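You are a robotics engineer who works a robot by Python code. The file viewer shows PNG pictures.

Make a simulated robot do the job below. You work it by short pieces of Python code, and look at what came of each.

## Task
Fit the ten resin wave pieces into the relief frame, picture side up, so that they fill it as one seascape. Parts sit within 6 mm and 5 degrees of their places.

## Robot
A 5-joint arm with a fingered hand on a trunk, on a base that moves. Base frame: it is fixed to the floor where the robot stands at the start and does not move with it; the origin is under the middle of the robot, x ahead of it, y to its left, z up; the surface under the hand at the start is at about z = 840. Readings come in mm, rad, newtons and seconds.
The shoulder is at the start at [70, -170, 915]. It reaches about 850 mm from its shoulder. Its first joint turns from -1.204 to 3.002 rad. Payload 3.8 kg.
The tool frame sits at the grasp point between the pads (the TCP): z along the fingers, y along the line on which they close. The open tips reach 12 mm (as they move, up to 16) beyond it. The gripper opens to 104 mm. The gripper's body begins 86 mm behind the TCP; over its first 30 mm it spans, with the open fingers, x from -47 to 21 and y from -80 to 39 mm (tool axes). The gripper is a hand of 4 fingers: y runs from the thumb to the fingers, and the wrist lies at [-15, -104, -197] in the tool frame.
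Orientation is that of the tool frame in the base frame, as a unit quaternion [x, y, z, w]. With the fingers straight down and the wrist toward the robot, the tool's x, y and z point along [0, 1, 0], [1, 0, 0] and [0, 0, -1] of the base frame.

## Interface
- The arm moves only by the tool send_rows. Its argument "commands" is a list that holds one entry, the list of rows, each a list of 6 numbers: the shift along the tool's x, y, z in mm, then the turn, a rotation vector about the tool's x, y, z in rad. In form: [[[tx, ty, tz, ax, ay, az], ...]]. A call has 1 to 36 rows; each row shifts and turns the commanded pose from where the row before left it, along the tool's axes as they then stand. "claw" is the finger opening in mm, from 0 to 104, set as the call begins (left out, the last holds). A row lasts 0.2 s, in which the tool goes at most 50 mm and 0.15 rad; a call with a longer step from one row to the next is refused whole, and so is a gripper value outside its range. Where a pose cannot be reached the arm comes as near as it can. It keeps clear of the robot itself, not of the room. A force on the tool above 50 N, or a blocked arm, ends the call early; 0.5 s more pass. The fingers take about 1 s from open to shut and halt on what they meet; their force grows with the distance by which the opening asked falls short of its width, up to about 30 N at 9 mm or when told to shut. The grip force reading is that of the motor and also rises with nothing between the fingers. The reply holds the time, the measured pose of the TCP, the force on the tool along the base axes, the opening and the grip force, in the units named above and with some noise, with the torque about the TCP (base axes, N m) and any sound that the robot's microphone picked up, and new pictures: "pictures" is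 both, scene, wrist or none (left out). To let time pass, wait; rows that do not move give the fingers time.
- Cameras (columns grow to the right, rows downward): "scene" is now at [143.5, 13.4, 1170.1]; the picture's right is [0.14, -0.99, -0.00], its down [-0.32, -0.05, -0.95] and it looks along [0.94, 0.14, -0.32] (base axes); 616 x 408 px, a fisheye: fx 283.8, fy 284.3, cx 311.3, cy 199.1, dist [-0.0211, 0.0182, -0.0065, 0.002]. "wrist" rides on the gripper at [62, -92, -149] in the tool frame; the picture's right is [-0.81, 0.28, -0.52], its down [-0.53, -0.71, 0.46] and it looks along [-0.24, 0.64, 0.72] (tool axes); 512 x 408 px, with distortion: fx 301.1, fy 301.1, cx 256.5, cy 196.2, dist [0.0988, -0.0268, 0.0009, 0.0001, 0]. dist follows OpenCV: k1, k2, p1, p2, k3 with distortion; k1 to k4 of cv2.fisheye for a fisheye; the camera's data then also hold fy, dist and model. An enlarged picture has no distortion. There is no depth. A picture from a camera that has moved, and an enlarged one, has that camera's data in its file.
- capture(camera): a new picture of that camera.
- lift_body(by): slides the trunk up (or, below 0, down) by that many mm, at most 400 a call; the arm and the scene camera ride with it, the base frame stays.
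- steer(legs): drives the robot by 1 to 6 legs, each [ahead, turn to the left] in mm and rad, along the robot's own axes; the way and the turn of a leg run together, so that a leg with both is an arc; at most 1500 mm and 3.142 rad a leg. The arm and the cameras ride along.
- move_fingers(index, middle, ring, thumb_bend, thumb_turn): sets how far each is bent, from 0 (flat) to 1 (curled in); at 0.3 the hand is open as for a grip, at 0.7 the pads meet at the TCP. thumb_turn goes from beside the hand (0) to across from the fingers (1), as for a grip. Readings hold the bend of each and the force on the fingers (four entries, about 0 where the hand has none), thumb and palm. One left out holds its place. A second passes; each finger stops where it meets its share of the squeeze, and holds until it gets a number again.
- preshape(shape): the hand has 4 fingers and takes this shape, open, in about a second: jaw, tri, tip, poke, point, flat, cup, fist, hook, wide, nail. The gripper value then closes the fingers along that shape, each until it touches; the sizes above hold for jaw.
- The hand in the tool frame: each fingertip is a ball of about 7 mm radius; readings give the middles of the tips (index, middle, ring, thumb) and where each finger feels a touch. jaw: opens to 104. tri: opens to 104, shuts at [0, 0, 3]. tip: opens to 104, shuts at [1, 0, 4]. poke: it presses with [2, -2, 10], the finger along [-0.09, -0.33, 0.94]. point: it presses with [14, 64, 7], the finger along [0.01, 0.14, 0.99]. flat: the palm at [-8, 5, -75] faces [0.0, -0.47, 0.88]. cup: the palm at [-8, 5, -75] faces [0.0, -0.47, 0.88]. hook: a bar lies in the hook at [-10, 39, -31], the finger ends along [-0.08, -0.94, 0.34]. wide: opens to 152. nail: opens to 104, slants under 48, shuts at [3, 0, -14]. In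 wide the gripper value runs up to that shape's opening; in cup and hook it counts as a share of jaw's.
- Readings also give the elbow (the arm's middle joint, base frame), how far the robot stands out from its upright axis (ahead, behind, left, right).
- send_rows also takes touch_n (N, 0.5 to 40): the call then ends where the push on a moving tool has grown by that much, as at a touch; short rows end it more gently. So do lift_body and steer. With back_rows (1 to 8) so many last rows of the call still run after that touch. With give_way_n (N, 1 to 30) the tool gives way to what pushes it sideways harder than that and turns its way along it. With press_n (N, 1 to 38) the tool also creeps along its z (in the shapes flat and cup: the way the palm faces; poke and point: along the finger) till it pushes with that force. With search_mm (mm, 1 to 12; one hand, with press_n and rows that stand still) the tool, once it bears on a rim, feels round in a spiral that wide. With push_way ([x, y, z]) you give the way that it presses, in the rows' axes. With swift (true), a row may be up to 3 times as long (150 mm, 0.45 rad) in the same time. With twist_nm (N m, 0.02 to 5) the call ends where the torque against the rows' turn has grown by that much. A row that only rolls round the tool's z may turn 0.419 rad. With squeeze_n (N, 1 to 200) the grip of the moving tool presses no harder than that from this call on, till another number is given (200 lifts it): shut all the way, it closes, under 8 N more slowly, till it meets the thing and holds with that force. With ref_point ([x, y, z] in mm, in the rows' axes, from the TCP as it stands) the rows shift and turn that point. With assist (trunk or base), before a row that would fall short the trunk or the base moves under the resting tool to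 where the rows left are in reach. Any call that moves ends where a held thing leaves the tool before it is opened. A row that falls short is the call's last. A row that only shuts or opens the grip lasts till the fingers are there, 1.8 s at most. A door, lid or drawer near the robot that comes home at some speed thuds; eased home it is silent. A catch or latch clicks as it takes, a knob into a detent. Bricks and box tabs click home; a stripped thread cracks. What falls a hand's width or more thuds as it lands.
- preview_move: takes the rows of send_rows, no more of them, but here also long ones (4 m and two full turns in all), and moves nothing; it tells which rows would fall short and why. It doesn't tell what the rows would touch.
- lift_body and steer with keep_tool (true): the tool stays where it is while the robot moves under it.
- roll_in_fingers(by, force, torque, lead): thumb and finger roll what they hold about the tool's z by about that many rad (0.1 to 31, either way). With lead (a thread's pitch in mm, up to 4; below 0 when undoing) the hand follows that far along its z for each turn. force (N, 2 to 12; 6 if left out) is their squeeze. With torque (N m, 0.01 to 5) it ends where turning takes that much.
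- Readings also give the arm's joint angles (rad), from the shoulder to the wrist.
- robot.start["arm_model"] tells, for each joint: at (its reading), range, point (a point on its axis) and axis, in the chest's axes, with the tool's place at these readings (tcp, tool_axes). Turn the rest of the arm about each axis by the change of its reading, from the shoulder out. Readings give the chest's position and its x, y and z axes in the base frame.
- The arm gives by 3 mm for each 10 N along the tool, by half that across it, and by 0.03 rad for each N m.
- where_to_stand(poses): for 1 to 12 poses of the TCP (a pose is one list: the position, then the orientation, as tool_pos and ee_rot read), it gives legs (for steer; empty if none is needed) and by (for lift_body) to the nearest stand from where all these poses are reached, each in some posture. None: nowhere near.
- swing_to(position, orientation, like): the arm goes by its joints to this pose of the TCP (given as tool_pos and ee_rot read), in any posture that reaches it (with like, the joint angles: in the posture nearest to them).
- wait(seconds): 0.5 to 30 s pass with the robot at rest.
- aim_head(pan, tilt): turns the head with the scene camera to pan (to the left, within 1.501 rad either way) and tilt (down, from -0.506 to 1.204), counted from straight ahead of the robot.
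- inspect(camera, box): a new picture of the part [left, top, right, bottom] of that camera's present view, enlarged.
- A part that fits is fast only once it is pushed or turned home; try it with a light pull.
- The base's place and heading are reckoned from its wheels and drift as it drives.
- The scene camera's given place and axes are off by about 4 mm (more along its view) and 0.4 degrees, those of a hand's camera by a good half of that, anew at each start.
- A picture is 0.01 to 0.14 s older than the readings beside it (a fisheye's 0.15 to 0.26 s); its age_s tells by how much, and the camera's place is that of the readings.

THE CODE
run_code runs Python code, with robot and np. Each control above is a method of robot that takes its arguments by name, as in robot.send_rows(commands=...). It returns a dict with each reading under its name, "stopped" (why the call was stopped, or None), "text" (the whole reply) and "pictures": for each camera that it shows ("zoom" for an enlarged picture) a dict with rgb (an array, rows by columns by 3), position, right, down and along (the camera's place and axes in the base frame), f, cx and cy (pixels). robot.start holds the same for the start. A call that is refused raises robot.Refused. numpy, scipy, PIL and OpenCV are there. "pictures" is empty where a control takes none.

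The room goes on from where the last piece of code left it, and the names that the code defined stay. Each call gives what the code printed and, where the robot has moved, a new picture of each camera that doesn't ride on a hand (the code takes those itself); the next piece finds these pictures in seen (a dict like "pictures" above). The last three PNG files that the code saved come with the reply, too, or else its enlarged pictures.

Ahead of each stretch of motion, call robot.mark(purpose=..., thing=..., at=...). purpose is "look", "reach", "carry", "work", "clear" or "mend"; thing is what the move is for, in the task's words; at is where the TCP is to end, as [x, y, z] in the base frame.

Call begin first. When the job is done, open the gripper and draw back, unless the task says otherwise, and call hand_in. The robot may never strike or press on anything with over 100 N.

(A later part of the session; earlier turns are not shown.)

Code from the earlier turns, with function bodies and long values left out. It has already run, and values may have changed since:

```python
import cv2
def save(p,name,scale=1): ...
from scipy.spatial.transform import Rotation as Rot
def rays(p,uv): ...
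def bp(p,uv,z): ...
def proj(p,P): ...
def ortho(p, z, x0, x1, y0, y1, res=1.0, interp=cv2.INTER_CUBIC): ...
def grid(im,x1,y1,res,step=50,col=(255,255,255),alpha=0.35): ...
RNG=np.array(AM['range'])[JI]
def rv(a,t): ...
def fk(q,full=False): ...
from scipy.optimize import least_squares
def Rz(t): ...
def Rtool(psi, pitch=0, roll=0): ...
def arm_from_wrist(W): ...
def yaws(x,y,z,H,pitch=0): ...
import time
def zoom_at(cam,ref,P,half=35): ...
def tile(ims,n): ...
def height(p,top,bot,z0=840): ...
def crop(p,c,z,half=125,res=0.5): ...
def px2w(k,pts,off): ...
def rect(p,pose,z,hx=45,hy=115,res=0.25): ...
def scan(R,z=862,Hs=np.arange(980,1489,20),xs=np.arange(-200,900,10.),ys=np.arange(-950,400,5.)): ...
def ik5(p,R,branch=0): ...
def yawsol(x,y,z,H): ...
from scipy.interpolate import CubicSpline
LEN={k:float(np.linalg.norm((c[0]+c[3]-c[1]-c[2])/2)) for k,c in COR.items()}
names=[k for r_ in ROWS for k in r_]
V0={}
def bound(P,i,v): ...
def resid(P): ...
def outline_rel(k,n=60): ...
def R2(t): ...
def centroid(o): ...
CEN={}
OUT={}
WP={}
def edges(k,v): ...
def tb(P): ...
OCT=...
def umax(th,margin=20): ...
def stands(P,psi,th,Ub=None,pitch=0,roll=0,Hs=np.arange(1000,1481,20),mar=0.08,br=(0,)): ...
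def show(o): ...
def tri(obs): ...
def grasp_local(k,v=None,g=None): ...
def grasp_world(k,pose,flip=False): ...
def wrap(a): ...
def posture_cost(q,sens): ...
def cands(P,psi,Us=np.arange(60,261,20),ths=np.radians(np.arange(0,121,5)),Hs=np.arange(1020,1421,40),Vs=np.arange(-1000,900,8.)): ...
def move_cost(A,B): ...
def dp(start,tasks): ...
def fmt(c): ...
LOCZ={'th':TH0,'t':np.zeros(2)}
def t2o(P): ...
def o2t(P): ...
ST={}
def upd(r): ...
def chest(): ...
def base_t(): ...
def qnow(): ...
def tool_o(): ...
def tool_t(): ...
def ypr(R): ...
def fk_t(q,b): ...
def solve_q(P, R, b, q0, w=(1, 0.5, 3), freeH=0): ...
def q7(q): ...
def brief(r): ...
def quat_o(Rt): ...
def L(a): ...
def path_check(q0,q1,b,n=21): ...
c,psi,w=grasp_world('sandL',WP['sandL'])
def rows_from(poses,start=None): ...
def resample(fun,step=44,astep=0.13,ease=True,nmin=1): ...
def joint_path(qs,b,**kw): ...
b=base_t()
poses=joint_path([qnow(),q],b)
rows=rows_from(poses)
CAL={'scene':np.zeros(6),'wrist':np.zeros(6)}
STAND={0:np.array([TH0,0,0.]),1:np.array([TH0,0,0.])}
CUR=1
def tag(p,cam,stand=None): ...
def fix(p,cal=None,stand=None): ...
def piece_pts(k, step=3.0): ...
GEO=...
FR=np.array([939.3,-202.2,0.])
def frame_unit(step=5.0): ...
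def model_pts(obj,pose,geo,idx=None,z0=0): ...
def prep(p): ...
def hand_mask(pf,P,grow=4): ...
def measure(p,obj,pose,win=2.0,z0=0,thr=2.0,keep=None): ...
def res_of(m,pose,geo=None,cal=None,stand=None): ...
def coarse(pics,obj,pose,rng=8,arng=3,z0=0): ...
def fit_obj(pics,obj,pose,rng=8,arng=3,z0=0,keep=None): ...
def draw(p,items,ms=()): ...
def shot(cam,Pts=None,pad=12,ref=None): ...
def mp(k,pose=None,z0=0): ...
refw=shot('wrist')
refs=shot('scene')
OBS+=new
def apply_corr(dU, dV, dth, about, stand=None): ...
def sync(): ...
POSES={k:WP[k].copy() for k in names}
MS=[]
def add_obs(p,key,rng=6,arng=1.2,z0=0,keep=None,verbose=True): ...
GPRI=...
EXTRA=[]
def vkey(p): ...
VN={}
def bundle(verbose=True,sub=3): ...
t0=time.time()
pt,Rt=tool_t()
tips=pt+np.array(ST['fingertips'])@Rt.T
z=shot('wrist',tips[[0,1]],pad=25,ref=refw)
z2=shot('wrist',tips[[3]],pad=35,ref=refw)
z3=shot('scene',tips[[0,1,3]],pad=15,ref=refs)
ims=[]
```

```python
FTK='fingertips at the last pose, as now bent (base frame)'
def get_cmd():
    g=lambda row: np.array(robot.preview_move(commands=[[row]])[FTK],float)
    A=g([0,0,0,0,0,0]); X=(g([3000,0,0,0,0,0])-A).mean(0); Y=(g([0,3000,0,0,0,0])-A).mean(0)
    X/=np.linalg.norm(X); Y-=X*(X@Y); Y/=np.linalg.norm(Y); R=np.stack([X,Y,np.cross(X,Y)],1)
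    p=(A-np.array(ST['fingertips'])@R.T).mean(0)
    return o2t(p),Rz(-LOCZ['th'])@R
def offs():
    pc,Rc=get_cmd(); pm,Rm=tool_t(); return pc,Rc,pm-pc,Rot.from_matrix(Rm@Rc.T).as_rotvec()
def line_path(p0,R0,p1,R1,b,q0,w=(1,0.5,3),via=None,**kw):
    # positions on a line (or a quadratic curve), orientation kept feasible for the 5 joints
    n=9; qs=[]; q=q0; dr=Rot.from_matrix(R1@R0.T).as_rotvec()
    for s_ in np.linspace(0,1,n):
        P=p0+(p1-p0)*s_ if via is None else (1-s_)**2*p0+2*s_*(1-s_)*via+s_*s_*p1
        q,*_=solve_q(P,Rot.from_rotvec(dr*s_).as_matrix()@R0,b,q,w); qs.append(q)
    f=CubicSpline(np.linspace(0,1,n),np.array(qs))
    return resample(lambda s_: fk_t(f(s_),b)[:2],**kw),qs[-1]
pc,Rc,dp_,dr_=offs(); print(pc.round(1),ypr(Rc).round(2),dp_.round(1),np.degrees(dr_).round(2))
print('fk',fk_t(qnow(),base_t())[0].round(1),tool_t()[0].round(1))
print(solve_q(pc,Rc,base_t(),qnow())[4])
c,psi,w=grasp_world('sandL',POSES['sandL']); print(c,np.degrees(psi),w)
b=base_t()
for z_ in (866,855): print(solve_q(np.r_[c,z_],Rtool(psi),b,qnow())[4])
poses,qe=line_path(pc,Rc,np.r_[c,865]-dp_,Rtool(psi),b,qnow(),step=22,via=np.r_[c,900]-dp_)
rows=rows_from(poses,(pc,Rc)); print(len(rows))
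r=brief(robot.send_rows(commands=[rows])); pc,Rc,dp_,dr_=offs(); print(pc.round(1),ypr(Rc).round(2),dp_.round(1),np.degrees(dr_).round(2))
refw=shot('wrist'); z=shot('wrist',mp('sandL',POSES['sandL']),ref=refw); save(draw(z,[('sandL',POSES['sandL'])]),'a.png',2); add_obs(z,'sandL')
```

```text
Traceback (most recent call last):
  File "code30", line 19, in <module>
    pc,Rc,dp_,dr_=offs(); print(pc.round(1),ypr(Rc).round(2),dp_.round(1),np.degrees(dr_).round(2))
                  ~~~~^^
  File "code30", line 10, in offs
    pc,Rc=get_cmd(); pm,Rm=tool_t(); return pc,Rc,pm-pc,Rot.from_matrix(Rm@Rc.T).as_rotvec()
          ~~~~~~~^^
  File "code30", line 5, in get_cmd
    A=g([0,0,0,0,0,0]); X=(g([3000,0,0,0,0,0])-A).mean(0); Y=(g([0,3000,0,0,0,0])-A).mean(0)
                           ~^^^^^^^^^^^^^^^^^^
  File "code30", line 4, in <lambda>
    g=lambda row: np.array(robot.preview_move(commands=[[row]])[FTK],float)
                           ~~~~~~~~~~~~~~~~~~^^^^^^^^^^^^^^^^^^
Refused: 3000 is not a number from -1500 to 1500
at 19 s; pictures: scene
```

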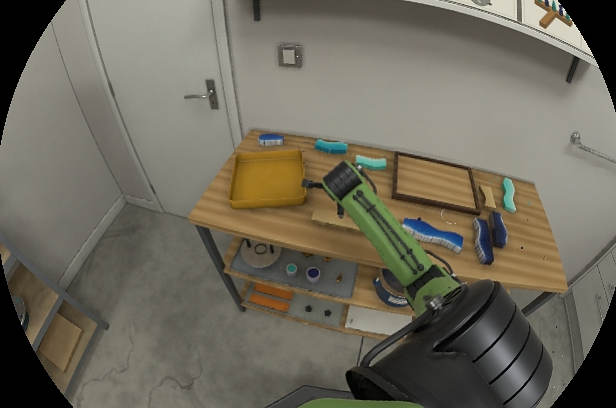

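```python
def get_cmd():
    g=lambda row: np.array(robot.preview_move(commands=[[row]])[FTK],float)
    A=g([0,0,0,0,0,0]); X=(g([1000,0,0,0,0,0])-A).mean(0); Y=(g([0,1000,0,0,0,0])-A).mean(0)
    X/=np.linalg.norm(X); Y-=X*(X@Y); Y/=np.linalg.norm(Y); R=np.stack([X,Y,np.cross(X,Y)],1)
    p=(A-np.array(ST['fingertips'])@R.T).mean(0)
    return o2t(p),Rz(-LOCZ['th'])@R
t0=time.time(); pc,Rc,dp_,dr_=offs(); print(time.time()-t0,pc.round(1),ypr(Rc).round(2),dp_.round(1),np.degrees(dr_).round(2))
print('fk',fk_t(qnow(),base_t())[0].round(1),tool_t()[0].round(1))
print(solve_q(pc,Rc,base_t(),qnow())[4])
c,psi,w=grasp_world('sandL',POSES['sandL']); print(c,np.degrees(psi),w)
b=base_t()
for z_ in (866,855): print(solve_q(np.r_[c,z_],Rtool(psi),b,qnow())[4])
poses,qe=line_path(pc,Rc,np.r_[c,866]-dp_,Rtool(psi),b,qnow(),step=22,via=np.r_[c,900]-dp_)
rows=rows_from(poses,(pc,Rc)); print(len(rows))
r=brief(robot.send_rows(commands=[rows])); pc,Rc,dp_,dr_=offs(); print(pc.round(1),ypr(Rc).round(2),dp_.round(1),np.degrees(dr_).round(2))
refw=shot('wrist'); z=shot('wrist',mp('sandL',POSES['sandL']),ref=refw); save(draw(z,[('sandL',POSES['sandL'])]),'a.png',2); add_obs(z,'sandL')
```

```text
1.4698545932769775 [657.6 106.  926.1] [-5.86  3.9  -0.86] [-0.5 -0.6  3. ] [ 0.08 -0.01 -0.48]
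fk [657.3 106.9 929. ] [657.1 105.3 929.1]
[-0.02799161 -0.13230762 -0.00229724]
[655.70848389  95.95679659] -6.678893471046628 38.6999999999978
[-0.30637973 -1.63183359 -0.02325553]
[-0.19254188 -1.0367147  -0.01453061]
5
t20.3 stop=None tcp[655.   96.7 864.8] ypr[-6.5  1.4 -0.2] base[-0.7  1.6] th49.4 H1299.7 q[ 0.16  0.56  1.66 -1.44  1.  ] w59.7 F[0.8, 0.2, -0.5] ff0.1
[656.3  96.5 863.7] [-6.69  1.38 -0.33] [-1.3  0.2  1.1] [ 0.1  -0.02  0.24]
wrist 1 sandL [ 0.6 -0.7] -0.06 (108, 0.23)
at 20 s; pictures: scene, a.png
```

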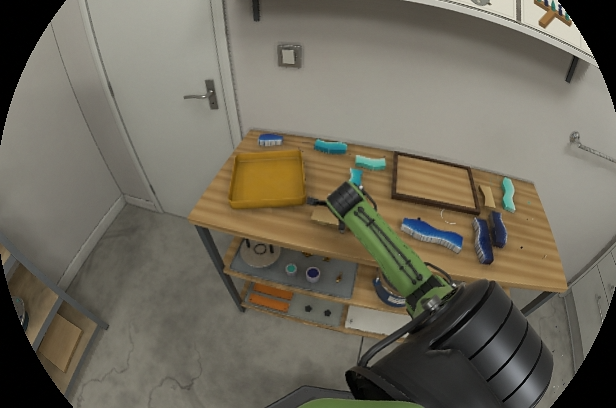

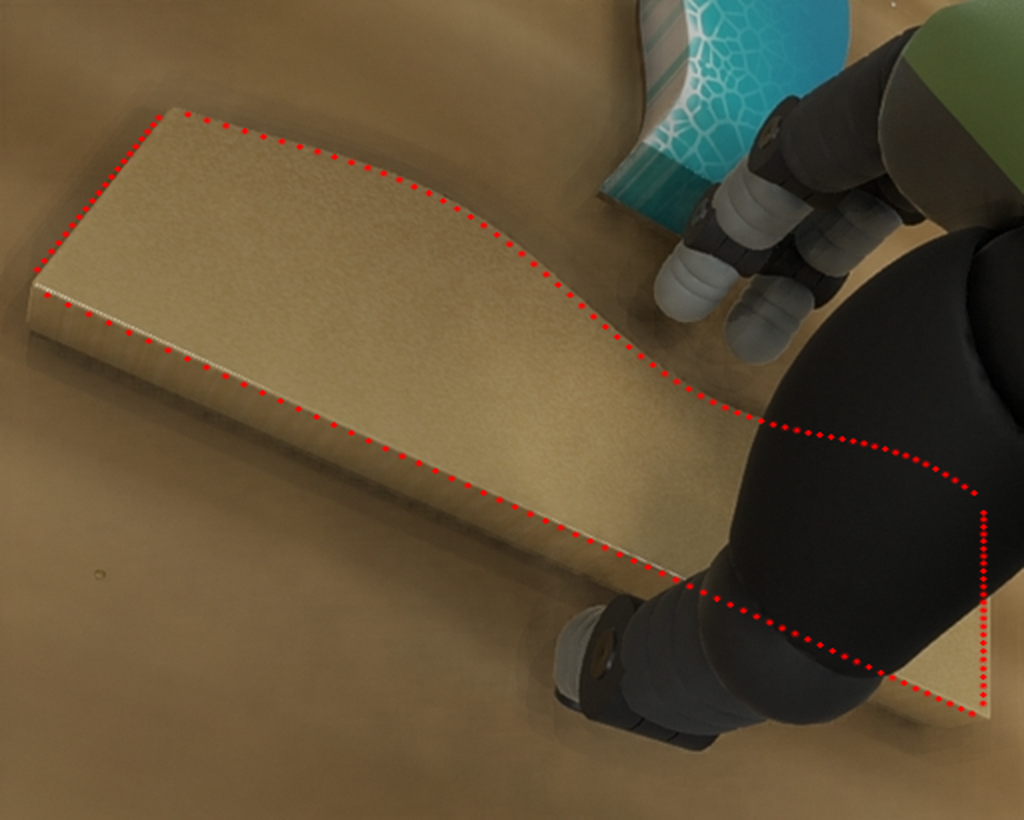

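```python
def vrows(dz,n,R):
    return [L(R.T@np.array([0,0,dz/n]))+[0,0,0] for _ in range(n)]
r=brief(robot.send_rows(commands=[vrows(-18,9,Rc)],touch_n=3)); print(r['text'])
pt,Rt=tool_t(); print((pt+np.array(ST['fingertips'])@Rt.T).round(1)); print(get_cmd()[0])
```

```text
t22.5 stop=stopped in row 9: the force on the tool changed by as much as was asked; the commanded pose now lies on the row's line, as far along as the tool got tcp[655.9  96.9 852.3] ypr[-6.5  1.  -0.2] base[-1.   1.3] th49.4 H1299.7 q[ 0.16  0.55  1.61 -1.4   0.99] w59.6 F[0.2, -0.7, 1.3] ff0.0
t: 22.5
tool_pos: [644.9, 156.4, 852.3]
ee_rot: [0.714, 0.7, 0.005, 0.007]
ft_force: [0.2, -0.7, 1.3]
wrist_torque: [-0.02, 0.06, 0.0]
gripper_width: 59.6
finger_force: 0.0
shape: tri
bend: [0.47, 0.47, 0.95, 0.47, 1.0]
finger forces: [0.0, 0.0, 0.0, 0.0, 1.4, 0.1]
fingertips: [[9.5, 36.7, 4.3], [-8.9, 36.6, 3.7], [-25.6, -7.3, -56.5], [0.2, -38.4, 2.2]]
touch: [-, -, -, [4.4, -42.8, 12.1]]
joint angles: [0.155, 0.55, 0.0, 1.614, 0.0, -1.395, 0.993]
elbow: [368.2, -83.3, 1018.3]
joints allow a turn about the tool's z of: [0.0, 0.0]
trunk travel left (down, up): [-752.0, 188.0]
robot x, y, heading: [-1.8, 2.7, 0.954]
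stands out: [547.0, 272.0, 309.0, 504.0]
chest position: [-0.3, 0.3, 1299.7]
chest axes: [[0.5772, 0.8166, 0.0003], [-0.8166, 0.5772, 0.0001], [-0.0001, -0.0003, 1.0]]
head pan, tilt: [-0.6, 0.801]
stopped in row 9: the force on the tool changed by as much as was asked; the commanded pose now lies on the row's line, as far along as the tool got
[[693.5 102.2 848.6]
 [691.3  83.9 849.2]
 [644.8  72.5 908.7]
 [617.8 101.4 849.4]]
[656.26201083  96.52219545 851.72858122]
at 22 s; pictures: scene
```

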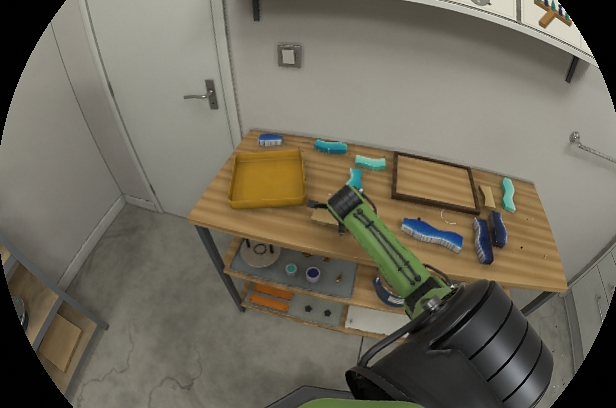

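```python
EXTRA.append(lambda geo,cw,cs:(geo['zt']-839.8)/0.5)
pc,Rc=get_cmd()
r=brief(robot.send_rows(commands=[vrows(1.8,1,Rc)+[[0]*6]*4],claw=20,squeeze_n=20))
for k_ in ('finger forces','fingertips','touch','bend'): print(k_,r.get(k_))
refw=shot('wrist'); z=shot('wrist',mp('sandL',POSES['sandL']),ref=refw); save(draw(z,[('sandL',POSES['sandL'])]),'a.png',2)
ps,ms,inf=fit_obj([z],'sandL',POSES['sandL'],5,8); print(ps[:2]-POSES['sandL'][:2],np.degrees(ps[2]-POSES['sandL'][2]),inf)
```

```text
t24.0 stop=None tcp[657.4  96.7 853.7] ypr[-6.3  1.1 -0.2] base[-0.5  1.6] th49.4 H1299.7 q[ 0.16  0.55  1.62 -1.4   0.99] w31.5 F[0.0, -0.9, -0.1] ff20.0
finger forces [9.8, 9.7, 0.1, 0.1, 19.5, 0.0]
fingertips [[8.7, 22.8, 4.1], [-9.3, 22.6, 4.8], [-25.7, -6.0, -61.9], [0.0, -25.9, 2.7]]
touch [[9.1, 18.0, 4.3], [-8.3, 18.7, 4.3], None, [1.1, -20.8, 3.0]]
bend [0.58, 0.58, 1.0, 0.56, 1.0]
[0.22169828 0.3582125 ] -0.9515960146080826 (102, 0.17)
at 24 s; pictures: scene, a.png
```

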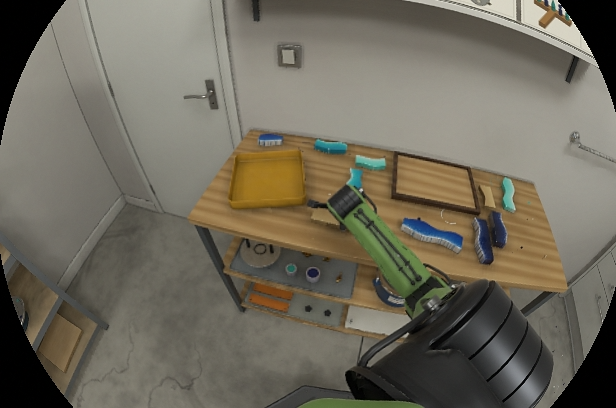

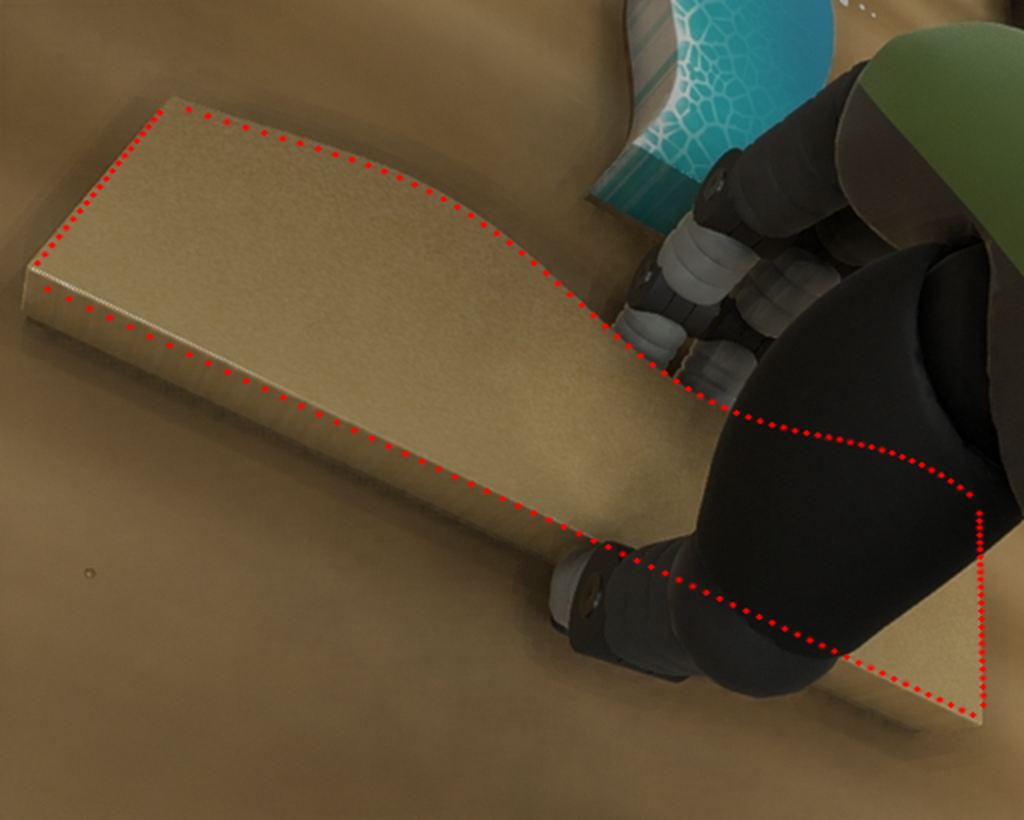

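```python
bundle()
def inhand(k,pics,pose0,z0=0,rng=4,arng=6):
    ps,ms,inf=fit_obj(pics,k,pose0,rng,arng,z0); pt,Rt=tool_t()
    top=np.r_[ps[:2],GEO['zt']+GEO[k[:4]]+z0]
    return (Rt.T@Rz(ps[2]),Rt.T@(top-pt)),ps,inf
IH,ps,inf=inhand('sandL',[z],POSES['sandL']); print(IH[1].round(1),inf)
pc,Rc=get_cmd()
for row in (vrows(60,1,Rc)[0],vrows(150,1,Rc)[0],[15,0,0,0,0,0],[0,0,0,0,0,0.05],[0,0,0,0,0,0.1]):
    print(row,robot.preview_move(commands=[[row]])['text'].split('\n')[0])
def slot(k,du=0,dv=0):
    row=names.index(k)//2; F=POSES['frame']
    return np.array([F[0]-GEO['fu']/2+CEN[k][0]*GEO['su']+du,F[1]+(CEN[k][1]-np.sign(CEN[k][1])*0.3)*GEO['sv']+dv,0.])
def tool_for(IH,k,pose,lift=0,pitch=0,zfloor=None):
    # piece pose (top face), its centre 'lift' above the seat, pitched about its long axis (negative: far side down)
    zf=GEO['zt']+GEO['floor'] if zfloor is None else zfloor
    Rp=Rz(pose[2])@rv(np.array([0,1.,0]),-np.radians(pitch)); cen=np.r_[pose[:2],zf+lift]+Rp@[0,0,GEO[k[:4]]]
    R=Rp@IH[0].T; return cen-R@IH[1],R
def cands(P,Rt,Us=np.arange(0,261,20),ths=np.radians(np.arange(0,121,5)),Hs=np.arange(1020,1461,40),Vs=np.arange(-1000,900,8.)):
    out=[]
    for th in ths:
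        us=Us[Us<=umax(th,25)]
        U_,H_,V_=np.meshgrid(us,Hs,Vs,indexing='ij'); R=Rz(-th)@Rt
        def mk(U_,V_,H_): return np.concatenate([np.stack([P[0]-U_,P[1]-V_],-1)@R2(th),(P[2]-H_)[...,None]],-1)
        q,e,ok=ik5(mk(U_,V_,H_),R)
        m=ok[...,:-1]&ok[...,1:]&(e[...,:-1]*e[...,1:]<=0)&(np.abs(e[...,:-1]-e[...,1:])<0.2)
        if not m.any(): continue
        e0=e[...,:-1][m]; e1=e[...,1:][m]; V=V_[...,:-1][m]+(Vs[1]-Vs[0])*e0/(e0-e1); U=U_[...,:-1][m]; H=H_[...,:-1][m]
        p=mk(U,V,H); q,e,ok=ik5(p,R)
        G_=np.stack([ik5(p+d,R)[1]-e for d in np.eye(3)],1); sens=np.linalg.norm(G_[:,:2],axis=1)/np.sqrt(1+(np.degrees(G_[:,2])/0.12)**2)
        mm=np.minimum(q-RNG[:,0],RNG[:,1]-q).min(-1); good=ok&(mm>0.08)&(q[:,2]>0.45)
        out.append(np.c_[U,V,np.full_like(V,th),H,q,posture_cost(q,sens)+np.clip(0.7-q[:,2],0,None)*8,np.degrees(G_[:,2])][good])
    return np.concatenate(out) if out else np.zeros((0,11))
def pick_task(k,pose=None,flip=False,depth=4.5,**kw):
    c,psi,w=grasp_world(k,POSES[k] if pose is None else pose,flip); return ('pick '+k,cands(np.r_[c,GEO['zt']+GEO[k[:4]]-depth+3.2],Rtool(psi),**kw))
def place_task(k,IH=None,pitch=-6,**kw):
    if IH is None:
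        c,psi,w=grasp_world(k,slot(k)); return ('place '+k,cands(np.r_[c,GEO['zt']+GEO['floor']+GEO[k[:4]]+8],Rtool(psi,np.radians(pitch)),**kw))
    return ('place '+k,cands(*tool_for(IH,k,slot(k),8,pitch),**kw))
def here(): return np.r_[base_t(),qnow(),0,0]
T=[place_task('sandL',IH,-8),pick_task('sandS'),place_task('sandS',pitch=-8),pick_task('mintS',flip=True)]
path,c_=dp(here(),T)
for (nm,_),c in zip(T,path): print(nm,fmt(c))
```

```text
chi2 162 n 1276 prior 22.8
scene [-0.15  3.3   6.12 -0.11  0.29  0.18] [1.74 1.25 2.36 0.04 0.11 0.11]
wrist [-0.3   0.57  1.61 -0.15  0.07  0.06] [1.36 1.4  1.4  0.1  0.1  0.12]
{'zt': ((839.972), (0.485)), 'sand': ((14.988), (0.513)), 'mint': ((18.094), (0.525)), 'teal': ((21.168), (0.486)), 'blue': ((23.986), (0.584)), 'navy': ((26.276), (0.622)), 'frame': ((18.382), (0.737)), 'su': ((0.991), (0.003)), 'sv': ((0.991), (0.003)), 'fu': ((226.694), (0.662)), 'fv': ((301.999), (0.842)), 'rim': ((13.922), (0.085)), 'floor': ((8.0), (2.0))}
{0: (5.82, [0.0, -0.0]), 1: (5.29, [0.8, -0.5])}
frame [ 931.3 -201.7   -0. ]
[ 8.4  1.5 -1.3] (102, 0.06)
[-0.315, 1.485, -59.981, 0, 0, 0] would fall short: row 1 (row 1: the arm can't take that pose from this posture; short by 31.0 mm and 0.017 rad; the last pose is in reach with the trunk moved by 50.0 mm; with assist the robot looks for a place from which the rows are in reach)
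[-0.788, 3.713, -149.952, 0, 0, 0] would fall short: row 1 (row 1: the arm can't take that pose from this posture; short by 123.0 mm and 0.017 rad; the last pose is in reach with the trunk moved by 150.0 mm; with assist the robot looks for a place from which the rows are in reach)
[15, 0, 0, 0, 0, 0] would fall short: row 1 (row 1: the arm can't take that pose from this posture; short by 15.0 mm and 0.0 rad; the last pose is in reach with the trunk moved by -50.0 mm; with assist the robot looks for a place from which the rows are in reach)
[0, 0, 0, 0, 0, 0.05] would fall short: row 1 (row 1: the arm can't take that pose from this posture; short by 1.0 mm and 0.052 rad; no clear posture reaches the last pose from here; with assist the robot looks for a place from which the rows are in reach)
[0, 0, 0, 0, 0, 0.1] would fall short: row 1 (row 1: the arm can't take that pose from this posture; short by 1.0 mm and 0.105 rad; the last pose is in reach with the trunk moved by -50.0 mm; with assist the robot looks for a place from which the rows are in reach)
place sandL U220 V-617 th85 H1340 q[ 0.61  0.62  0.75 -1.27  1.2 ] cost0.2 sens-0.07
pick sandS U220 V-603 th95 H1340 q[-0.9   1.17  0.72  0.8   1.24] cost1.2 sens0.50
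place sandS U200 V-733 th80 H1340 q[ 0.66  0.57  0.73 -1.22  1.08] cost0.0 sens-0.07
pick mintS U220 V-241 th65 H1340 q[ 0.57  0.56  0.78 -0.97  0.83] cost0.0 sens-0.07
at 24 s; pictures: scene
```

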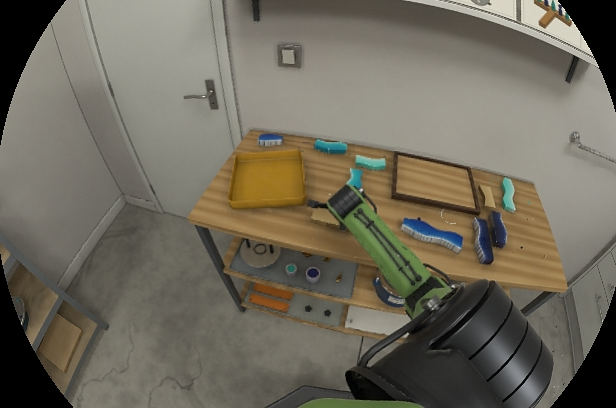

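```python
def run_legs(b,legs,n=12):
    x=np.array(b[:3],float); out=[x.copy()]
    for d,ph in legs:
        for _ in range(n):
            x=x+np.r_[d/n*np.sinc(ph/n/2/np.pi)*np.array([np.cos(x[2]+ph/n/2),np.sin(x[2]+ph/n/2)]),ph/n]; out.append(x.copy())
    return np.array(out)
def clear_base(tr): return min(570-(x[0]+(OCT@R2(x[2]).T)[:,0].max()) for x in tr)
def hand_U(tr,q):
    p,R=fk(q); pts=np.array([p+R@np.array(a,float) for a in [(100,35,0),(-100,35,0),(100,-35,0),(-100,-35,0),(0,55,-30),(90,-92,-149)]]) if HOLD else np.array([p+R@np.array(a,float) for a in [(25,55,-20),(-47,55,-20),(25,-60,-20),(-47,-60,-20),(90,-92,-149)]])
    return max((x[0]+(pts[:,:2]@R2(x[2]).T)[:,0]).max() for x in tr)
HOLD=True
def plan_legs(b,g,q=None,mar=22,Umax=1085):
    dth=wrap(g[2]-b[2]); D=np.array(g[:2])-b[:2]; opts=[]
    if np.linalg.norm(D)<3: return [[0.,float(dth)]]
    for p1 in np.radians(np.arange(-150,150.1,1.5)):
        p2=dth-p1; a1=b[2]+p1/2; a2=b[2]+p1+p2/2
        M=np.array([[np.cos(a1),np.cos(a2)],[np.sin(a1),np.sin(a2)]])*np.sinc(np.array([p1,p2])/2/np.pi)
        if abs(np.linalg.det(M))<1e-3 or abs(p2)>3: continue
        d=np.linalg.solve(M,D)
        if np.abs(d).max()<1500: opts.append([[d[0],p1],[d[1],p2]])
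    ang=np.arctan2(D[1],D[0]); Ld=np.linalg.norm(D)
    for rev in (0,1):
        h=ang+np.pi*rev; opts.append([[0,wrap(h-b[2])],[Ld*(1-2*rev),0],[0,wrap(g[2]-h)]])
        for p in np.radians(np.arange(-80,80.1,4)):
            d=Ld*(1-2*rev)/np.sinc(p/2/np.pi); opts.append([[0,wrap(h-p/2-b[2])],[d,p],[0,wrap(g[2]-h-p/2)]])
    def cost(l): return sum(np.hypot(a/250,c*2.0)+0.6 for a,c in l if abs(a)>2 or abs(c)>0.004)+0.5*sum(abs(c) for a,c in l)+(1.0 if min(a for a,c in l)<-20 and max(a for a,c in l)>20 else 0)
    for l in sorted(opts,key=cost):
        tr=run_legs(b,l)
        if clear_base(tr)>=mar and (q is None or hand_U(tr,q)<Umax): return [[float(round(a,1)),float(round(c,4))] for a,c in l if abs(a)>2 or abs(c)>0.004]
T=[place_task('sandL',IH,-8,Us=np.arange(0,201,20),Hs=np.arange(1060,1421,40)),pick_task('sandS',Us=np.arange(100,221,20)),place_task('sandS',pitch=-8),pick_task('mintS',flip=True)]
path,c_=dp(here(),T)
for (nm,_),c in zip(T,path): print(nm,fmt(c))
g=path[0]; b=base_t(); legs=plan_legs(b,g,g[4:9]); print(legs,clear_base(run_legs(b,legs)),hand_U(run_legs(b,legs),g[4:9]))
print('tcp at H',fk_t(g[4:9],b)[0], fk_t(g[4:9],g[:4])[0])
```

```text
place sandL U200 V-489 th70 H1340 q[ 0.45  0.53  1.13 -1.39  1.1 ] cost0.0 sens-0.05
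pick sandS U220 V-603 th95 H1340 q[-0.9   1.17  0.72  0.8   1.24] cost1.2 sens0.50
place sandS U200 V-733 th80 H1340 q[ 0.66  0.57  0.73 -1.22  1.08] cost0.0 sens-0.07
pick mintS U220 V-241 th65 H1340 q[ 0.57  0.56  0.78 -0.97  0.83] cost0.0 sens-0.07
[[0.0, 1.096], [-529.4, 0.0], [0.0, -0.7375]] 50.83650666641779 898.6515760957482
tcp at H [716.82657344  89.91659858 829.5541519 ] [ 840.55632364 -153.98848232  869.8541519 ]
at 24 s; pictures: none, as the robot has not moved
```

```python
Pt,Rt_=tool_for(IH,'sandL',slot('sandL'),8,-8)
robot.mark(purpose='carry',thing='long sand wave piece',at=L(t2o(Pt)))
r=brief(robot.lift_body(by=90))
for k_ in ('finger forces','fingertips','touch'): print(k_,r.get(k_))
def held_pose(IH): pt,Rt=tool_t(); return (Rt@IH[0],pt+Rt@IH[1])
def refit_inhand(k,IH,p=None,win=(3,1.5,1.2),sig=(3,3,0.7,1.0,0.7,3)):
    hp=held_pose(IH); p=p or shot('wrist',model_pts(k,hp,GEO)[0]); x=np.zeros(6)
    def P_(x): return (hp[0]@Rot.from_rotvec(np.radians(x[3:])).as_matrix(),hp[1]+hp[0]@x[:3])
    for w_ in win:
        m=measure(p,k,P_(x),w_)
        x=least_squares(lambda x: np.r_[np.tanh(res_of(m,P_(x))/0.6)*0.6/0.5,x/sig],x).x
    r_=res_of(m,P_(x)); pt,Rt=tool_t(); R_,t_=P_(x)
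    print('in hand change',x.round(2),'n',len(r_),'med',np.median(np.abs(r_)).round(2))
    return (Rt.T@R_,Rt.T@(t_-pt)),p
IH2,pz=refit_inhand('sandL',IH); save(draw(pz,[('sandL',held_pose(IH2))]),'a.png',2)
```

```text
t25.6 stop=None tcp[656.5  96.2 943.1] ypr[-6.4  1.1 -0.1] base[ 0.7 -0.2] th49.5 H1389.8 q[ 0.15  0.55  1.62 -1.4   0.99] w31.2 F[-0.1, -0.7, -1.4] ff20.1
finger forces [9.3, 9.9, 0.1, 0.0, 19.5, 0.0]
fingertips [[8.7, 22.8, 4.1], [-8.0, 23.1, 3.7], [-25.8, -4.5, -64.8], [0.0, -25.9, 2.7]]
touch [[8.7, 18.2, 4.2], [-9.0, 18.1, 4.5], None, [1.2, -21.0, 2.3]]
in hand change [ 0.42 -0.76 -0.77 -0.36  0.31  0.83] n 102 med 0.05
at 26 s; pictures: scene, a.png
```

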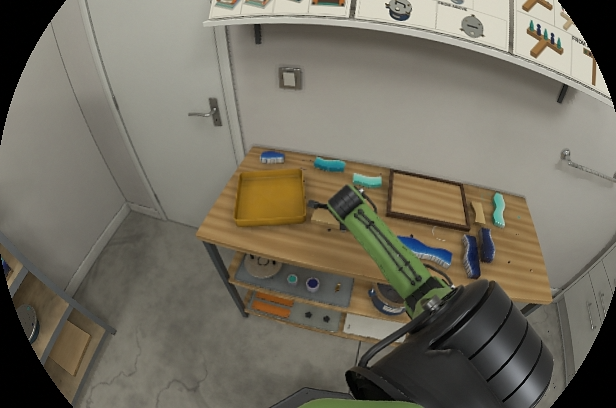

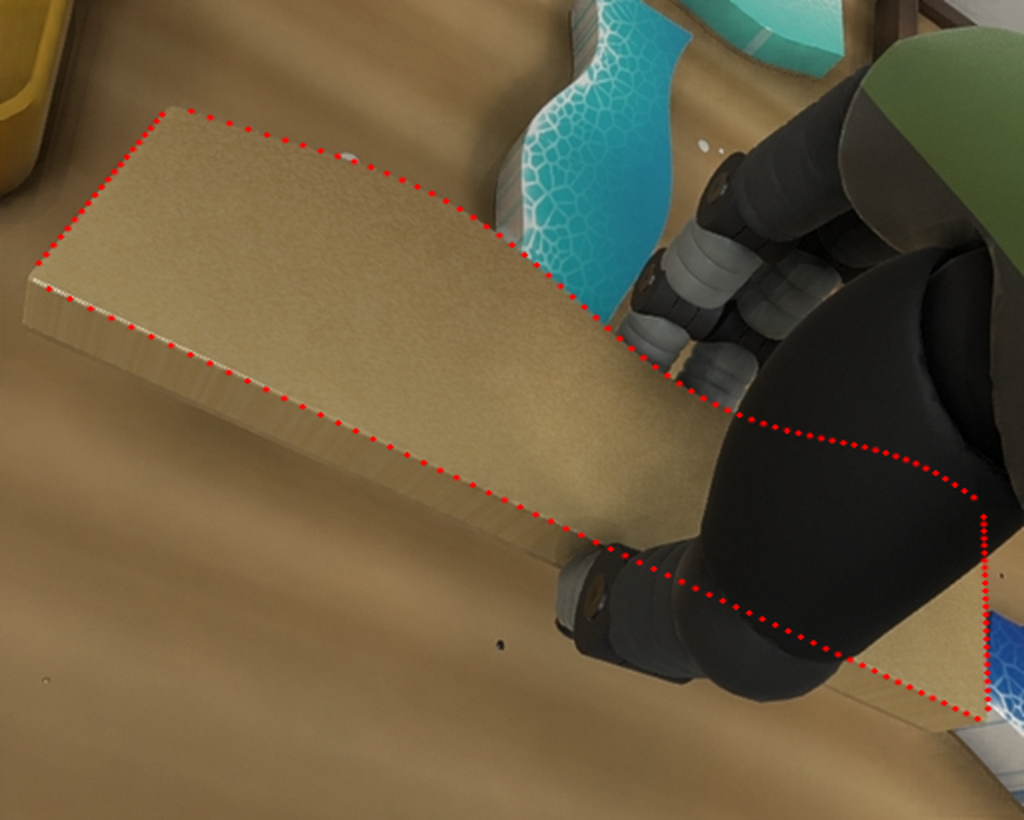

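```python
IH=IH2
def new_stand():
    global CUR
    STAND[max(STAND)+1]=STAND[CUR].copy(); CUR=max(STAND); sync()
DRV=[]
def drive(legs):
    b0=base_t(); exp=run_legs(b0,legs)[-1]; r=brief(robot.steer(legs=legs)); new_stand(); print('expected',exp[:2].round(1),np.degrees(exp[2]).round(1)); DRV.append((legs,b0,exp,base_t(),CUR)); return r
legs=plan_legs(base_t(),g,qnow()); print(legs)
r=drive(legs)
b=base_t(); d=R2(-b[2])@(POSES['frame'][:2]-b[:2]); print(np.arctan2(d[1],d[0]))
r=brief(robot.aim_head(pan=-1.0,tilt=0.8))
refs=shot('scene'); refw=shot('wrist')
save(draw(refw,[(k,POSES[k]) for k in ('frame','tealL','mintS')]),'w.png',2); save(draw(refs,[(k,POSES[k]) for k in POSES]),'s.png',2)
```

```text
[[0.0, 1.095], [-527.6, 0.0], [0.0, -0.7364]]
t33.6 stop=None tcp[ 780.2 -167.9  944.6] ypr[14.5  1.  -0.3] base[ 198.8 -488.6] th70.2 H1389.3 q[ 0.16  0.55  1.62 -1.4   0.99] w31.2 F[-0.6, 0.7, -2.0] ff19.7
expected [ 200.  -488.8] 70.0
-0.8520882644644503
t34.9 stop=None tcp[ 780.3 -168.1  944.6] ypr[14.5  1.  -0.3] base[ 199.  -488.9] th70.2 H1389.3 q[ 0.16  0.55  1.62 -1.4   0.99] w31.2 F[0.4, -0.4, -0.7] ff20.2
at 35 s; pictures: scene, w.png, s.png
```

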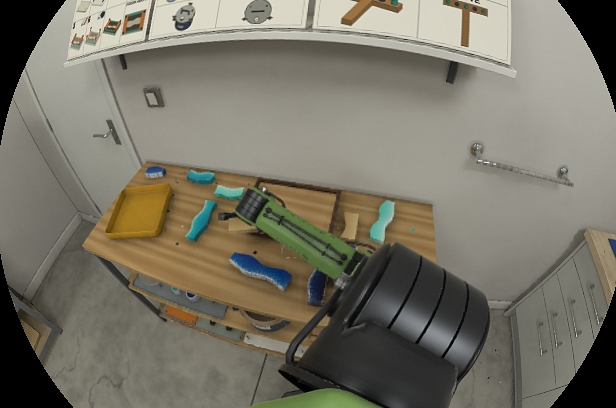

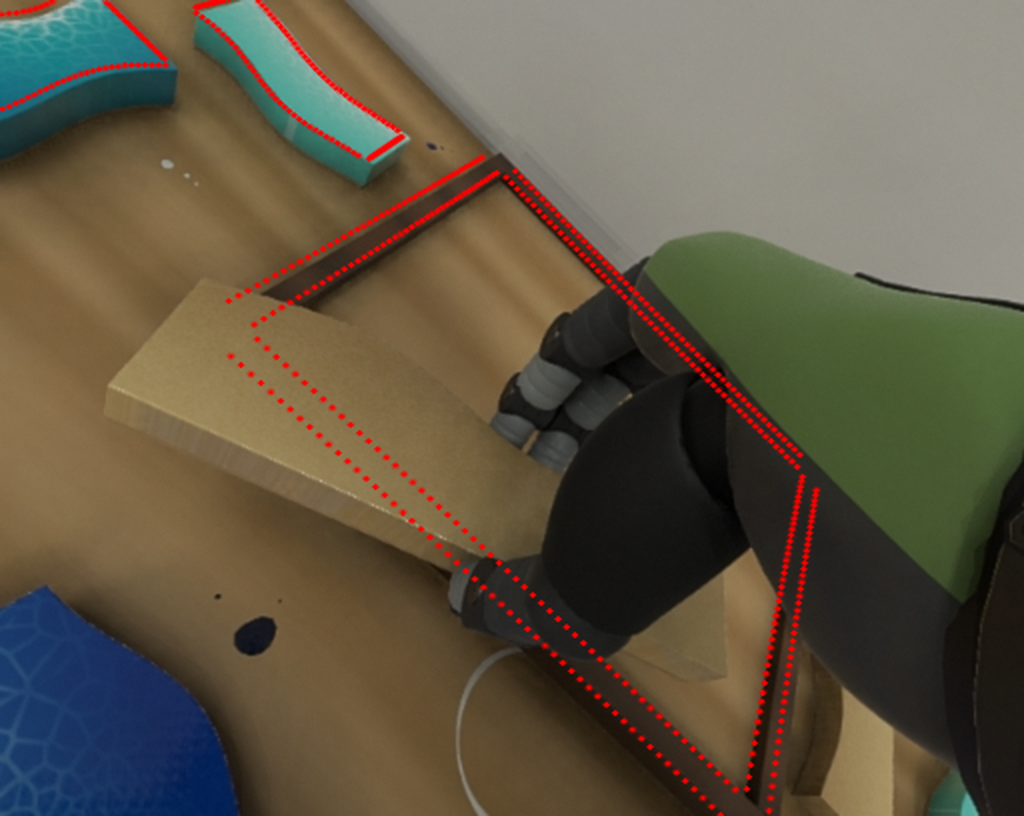

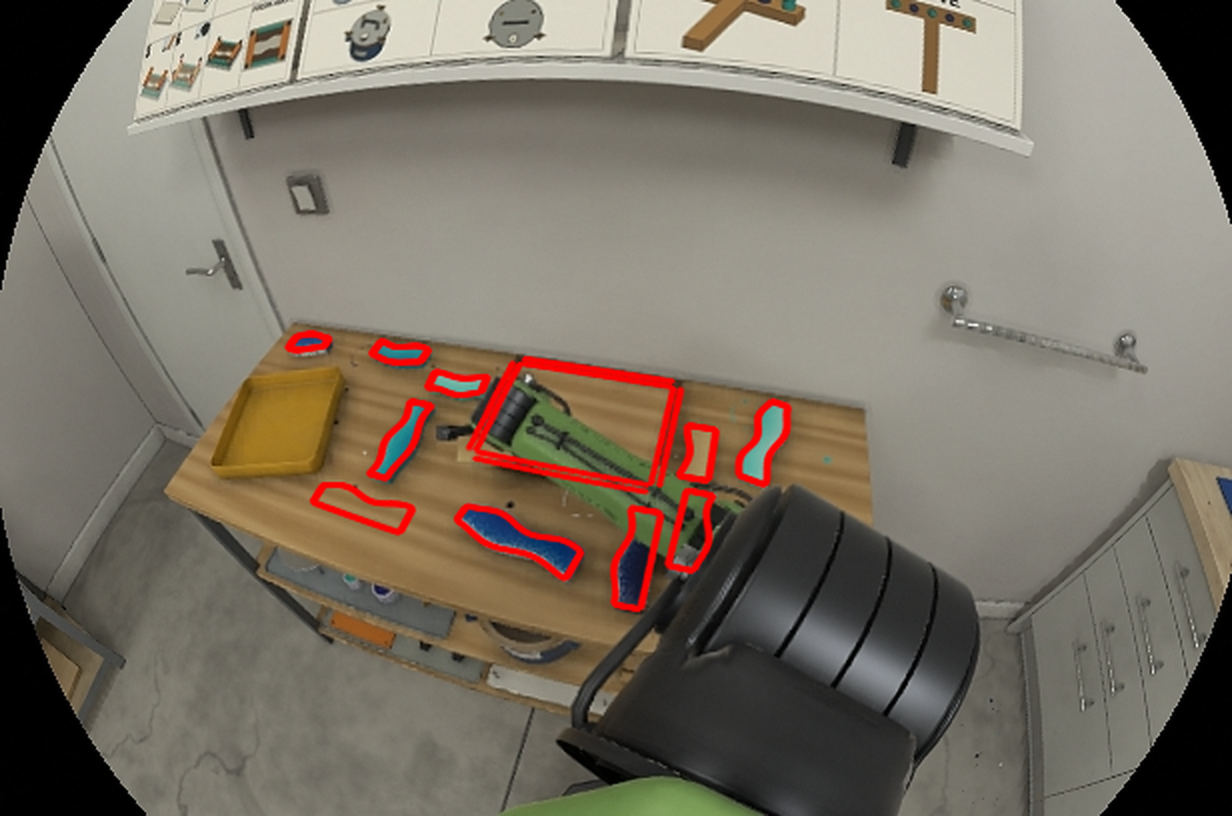

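```python
from matplotlib.path import Path as MPath
```

```text
Traceback (most recent call last):
  File "code38", line 2, in <module>
    from matplotlib.path import Path as MPath
ModuleNotFoundError: No module named 'matplotlib'
at 35 s; pictures: none, as the robot has not moved
```

```python
def in_piece(k,Q,grow=0):
    v=Q[...,1]/GEO['sv']; u=Q[...,0]/GEO['su']; a,b=edges(k,v); vc=V0[k]-CEN[k][1]
    return (np.abs(v-vc)<LEN[k]/2+grow)&(u>a-grow)&(u<b+grow)
def hidden_by(k,R,t,P,C,grow=2.5):
    Pl=(P-t)@R; Cl=(C-t)@R; m=np.zeros(len(P),bool)
    for z in np.linspace(0,-GEO[k[:4]],7):
        s_=(z-Cl[2])/(Pl[:,2]-Cl[2]); Q=Cl+s_[:,None]*(Pl-Cl); m|=(s_<1-1e-3)&(s_>0)&in_piece(k,Q,grow)
    return m
def seg_hidden(A,B,rad,P,C):
    m=np.zeros(len(P),bool); D=P-C; Ln=np.linalg.norm(D,axis=1); D=D/Ln[:,None]
    for s_ in np.linspace(0,1,12):
        X=A+(B-A)*s_-C; t=D@X; m|=(np.linalg.norm(X-t[:,None]*D,axis=1)<rad)&(t<Ln+rad)
    return m
NOW={k:(k,0) for k in names}     # piece -> (pose key, in frame?) ; held pieces are left out
HELD='sandL'; del NOW['sandL']
def z0_of(k): return GEO['floor'] if NOW[k][1] else 0
def keeper(obj,extra=None):
    hp=held_pose(IH) if HELD and HELD!=obj else None; hk=HELD; pt,Rt=tool_t(); _,_,J=fk_t(qnow(),base_t())
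    others=[(k,Rz(POSES[NOW[k][0]][2]),np.r_[POSES[NOW[k][0]][:2],GEO['zt']+GEO[k[:4]]+z0_of(k)]) for k in NOW if k!=obj]
    def keep(P,N,pf):
        C=pf['position']; m=np.zeros(len(P),bool)
        if hp: m|=hidden_by(hk,hp[0],hp[1],P,C,4)
        for k,R,t in others:
            if np.linalg.norm(t[:2]-P[:,:2],axis=1).min()<150: m|=hidden_by(k,R,t,P,C,0.5)
        if pf['cam']=='scene':
            for A,B,rad in ((J[1],J[2],85),(J[2],J[3],62),(J[3],pt+Rt@[-10,-20,-80],62),(pt+Rt@[-5,30,-70],pt+Rt@[0,25,0],28),(pt+Rt@[0,-50,-70],pt+Rt@[0,-28,0],20),(pt+Rt@[0,-92,-149],pt+Rt@[65,-92,-149],35)): m|=seg_hidden(A,B,rad,P,C)
        if extra is not None: m|=~extra(P,N,pf)
        return ~m
    return keep
def visible(cam,k,ref):
    P,N=model_pts(k,POSES['frame'] if k=='frame' else POSES[NOW[k][0]],GEO,z0=0 if k=='frame' else z0_of(k)); pf=fix(ref); uv=proj(pf,P); H,W=ref['rgb'].shape[:2]
    ok=keeper(k)(P,N,pf)&~hand_mask(pf,P)&(uv[:,0]>3)&(uv[:,0]<W-3)&(uv[:,1]>3)&(uv[:,1]<H-3)
    if cam=='scene': ok&=np.hypot(uv[:,0]-311,uv[:,1]-199)<290
    return P,ok
def rigid(A,B):
    a,b=A.mean(0),B.mean(0); Hm=(A-a).T@(B-b); th=np.arctan2(Hm[0,1]-Hm[1,0],Hm[0,0]+Hm[1,1]); return b-a,th,a
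def localize(rng=12,use=None,frac=0.8):
    refs=shot('scene'); A=[];B=[];pics=[]
    for k in NOW:
        if NOW[k][1] or (use and k not in use): continue
        P,ok=visible('scene',k,refs)
        if ok.mean()<frac: continue
        p=shot('scene',P,pad=10,ref=refs); p0=POSES[NOW[k][0]]; ps,ms,inf=fit_obj([p],k,p0,rng,1.8,keep=keeper(k))
        print(' ',k,(ps-p0)[:2].round(1),np.degrees(ps-p0)[2].round(2),inf)
        if inf[1]<0.25: pics.append((p,k)); o=OUT[k][::15]; A.append(o@R2(p0[2]).T+p0[:2]); B.append(o@R2(ps[2]).T+ps[:2])
    d,th,a=rigid(np.concatenate(A),np.concatenate(B)); print('corr',d.round(1),np.degrees(th).round(2)); apply_corr(d[0],d[1],th,a)
    for p,k in pics: add_obs(p,NOW[k][0],rng=0,keep=keeper(k),verbose=False)
    return pics
def wrist_obs(ks,rng=0,minn=25):
    refw=shot('wrist'); out=[]
    for k in ks:
        P,ok=visible('wrist',k,refw)
        if ok.sum()<minn: continue
        p=shot('wrist',P[ok],pad=10,ref=refw); add_obs(p,k if k=='frame' else NOW[k][0],rng=rng,z0=0 if k=='frame' else z0_of(k),keep=keeper(k)); out.append((p,k))
    return out
pics=localize(); ow=wrist_obs(['frame','mintS','tealL','blueL']); bundle(); print(base_t())
save(tile([draw(p,[(k,POSES[k])]) for p,k in ow],2),'a.png')
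```

```text
tealL [ 1.4 -4.1] 0.08 (159, 0.12)
  tealS [ 1.7 -3.5] 0.09 (123, 0.11)
  blueS [ 1.1 -3.2] 0.02 (100, 0.13)
  blueL [ 1.4 -4.9] 0.09 (173, 0.12)
corr [ 1.4 -3.9] 0.09
wrist 2 frame [-0.  0.] -0.53 (141, 0.32)
wrist 2 mintS [ 0.2 -0.1] -0.07 (117, 0.29)
wrist 2 tealL [-0.1  0. ] 0.01 (67, 0.05)
wrist 2 blueL [-0.7 -1.2] 0.27 (36, 0.05)
chi2 238 n 1583 prior 32.0
scene [-0.01  2.72  5.98 -0.13  0.3   0.16] [1.15 1.15 1.51 0.03 0.09 0.09]
wrist [-0.58  0.05  2.49 -0.16  0.12  0.06] [1.22 1.24 1.08 0.08 0.07 0.09]
{'zt': ((839.967), (0.484)), 'sand': ((14.576), (0.488)), 'mint': ((18.013), (0.458)), 'teal': ((20.887), (0.444)), 'blue': ((23.714), (0.453)), 'navy': ((26.253), (0.61)), 'frame': ((19.414), (0.501)), 'su': ((0.991), (0.002)), 'sv': ((0.992), (0.002)), 'fu': ((226.533), (0.49)), 'fv': ((301.856), (0.609)), 'rim': ((13.911), (0.076)), 'floor': ((8.0), (2.0))}
{0: (5.82, [0.0, -0.0]), 1: (5.29, [0.8, -0.5]), 2: (5.36, [1.5, -5.9])}
frame [ 931.  -201.9   -0. ]
[ 1.98124097e+02 -4.83683697e+02  1.22473105e+00  1.38930000e+03]
at 35 s; pictures: a.png
```

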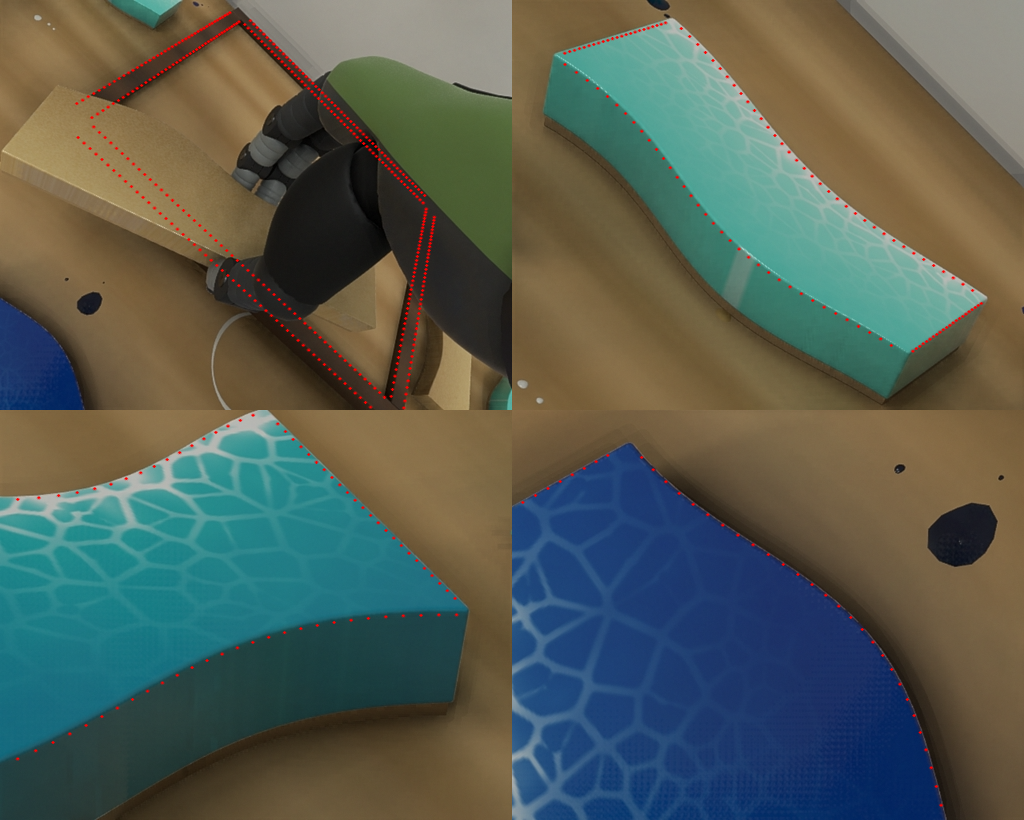

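```python
F=POSES['frame']; zr=GEO['zt']+GEO['frame']
def corner(su,sv,z,o=0): return np.array([F[0]+su*(GEO['fu']/2+o),F[1]+sv*(GEO['fv']/2+o),z])
refs=shot('scene'); refw=shot('wrist'); ims=[]
for cam,ref,su,sv in (('wrist',refw,1,1),('wrist',refw,-1,-1),('scene',refs,1,-1)):
    c0=corner(su,sv,zr); p=shot(cam,c0+np.array([[25,25,0],[-25,-25,0],[25,-25,0],[-25,25,-20]]),pad=6,ref=ref); im=cv2.resize(p['rgb'],None,fx=1.3,fy=1.3,interpolation=cv2.INTER_CUBIC); pf=fix(p)
    for dz,col in ((0,(255,0,0)),(-6,(0,255,0)),(-8,(0,255,255)),(-10,(0,0,255))):
        c1=c0+[0,0,dz]
        for e_ in ([-su,0,0],[0,-sv,0]):
            for t in np.arange(0,40,4):
                u,v=(proj(pf,[c1+np.array(e_)*t])[0]+0.5)*1.3-0.5; cv2.circle(im,(int(u*16),int(v*16)),18,col,-1,cv2.LINE_AA,4)
    ims.append(im)
save(tile(ims,3),'a.png')
```

```text
at 35 s; pictures: none, as the robot has not moved
```

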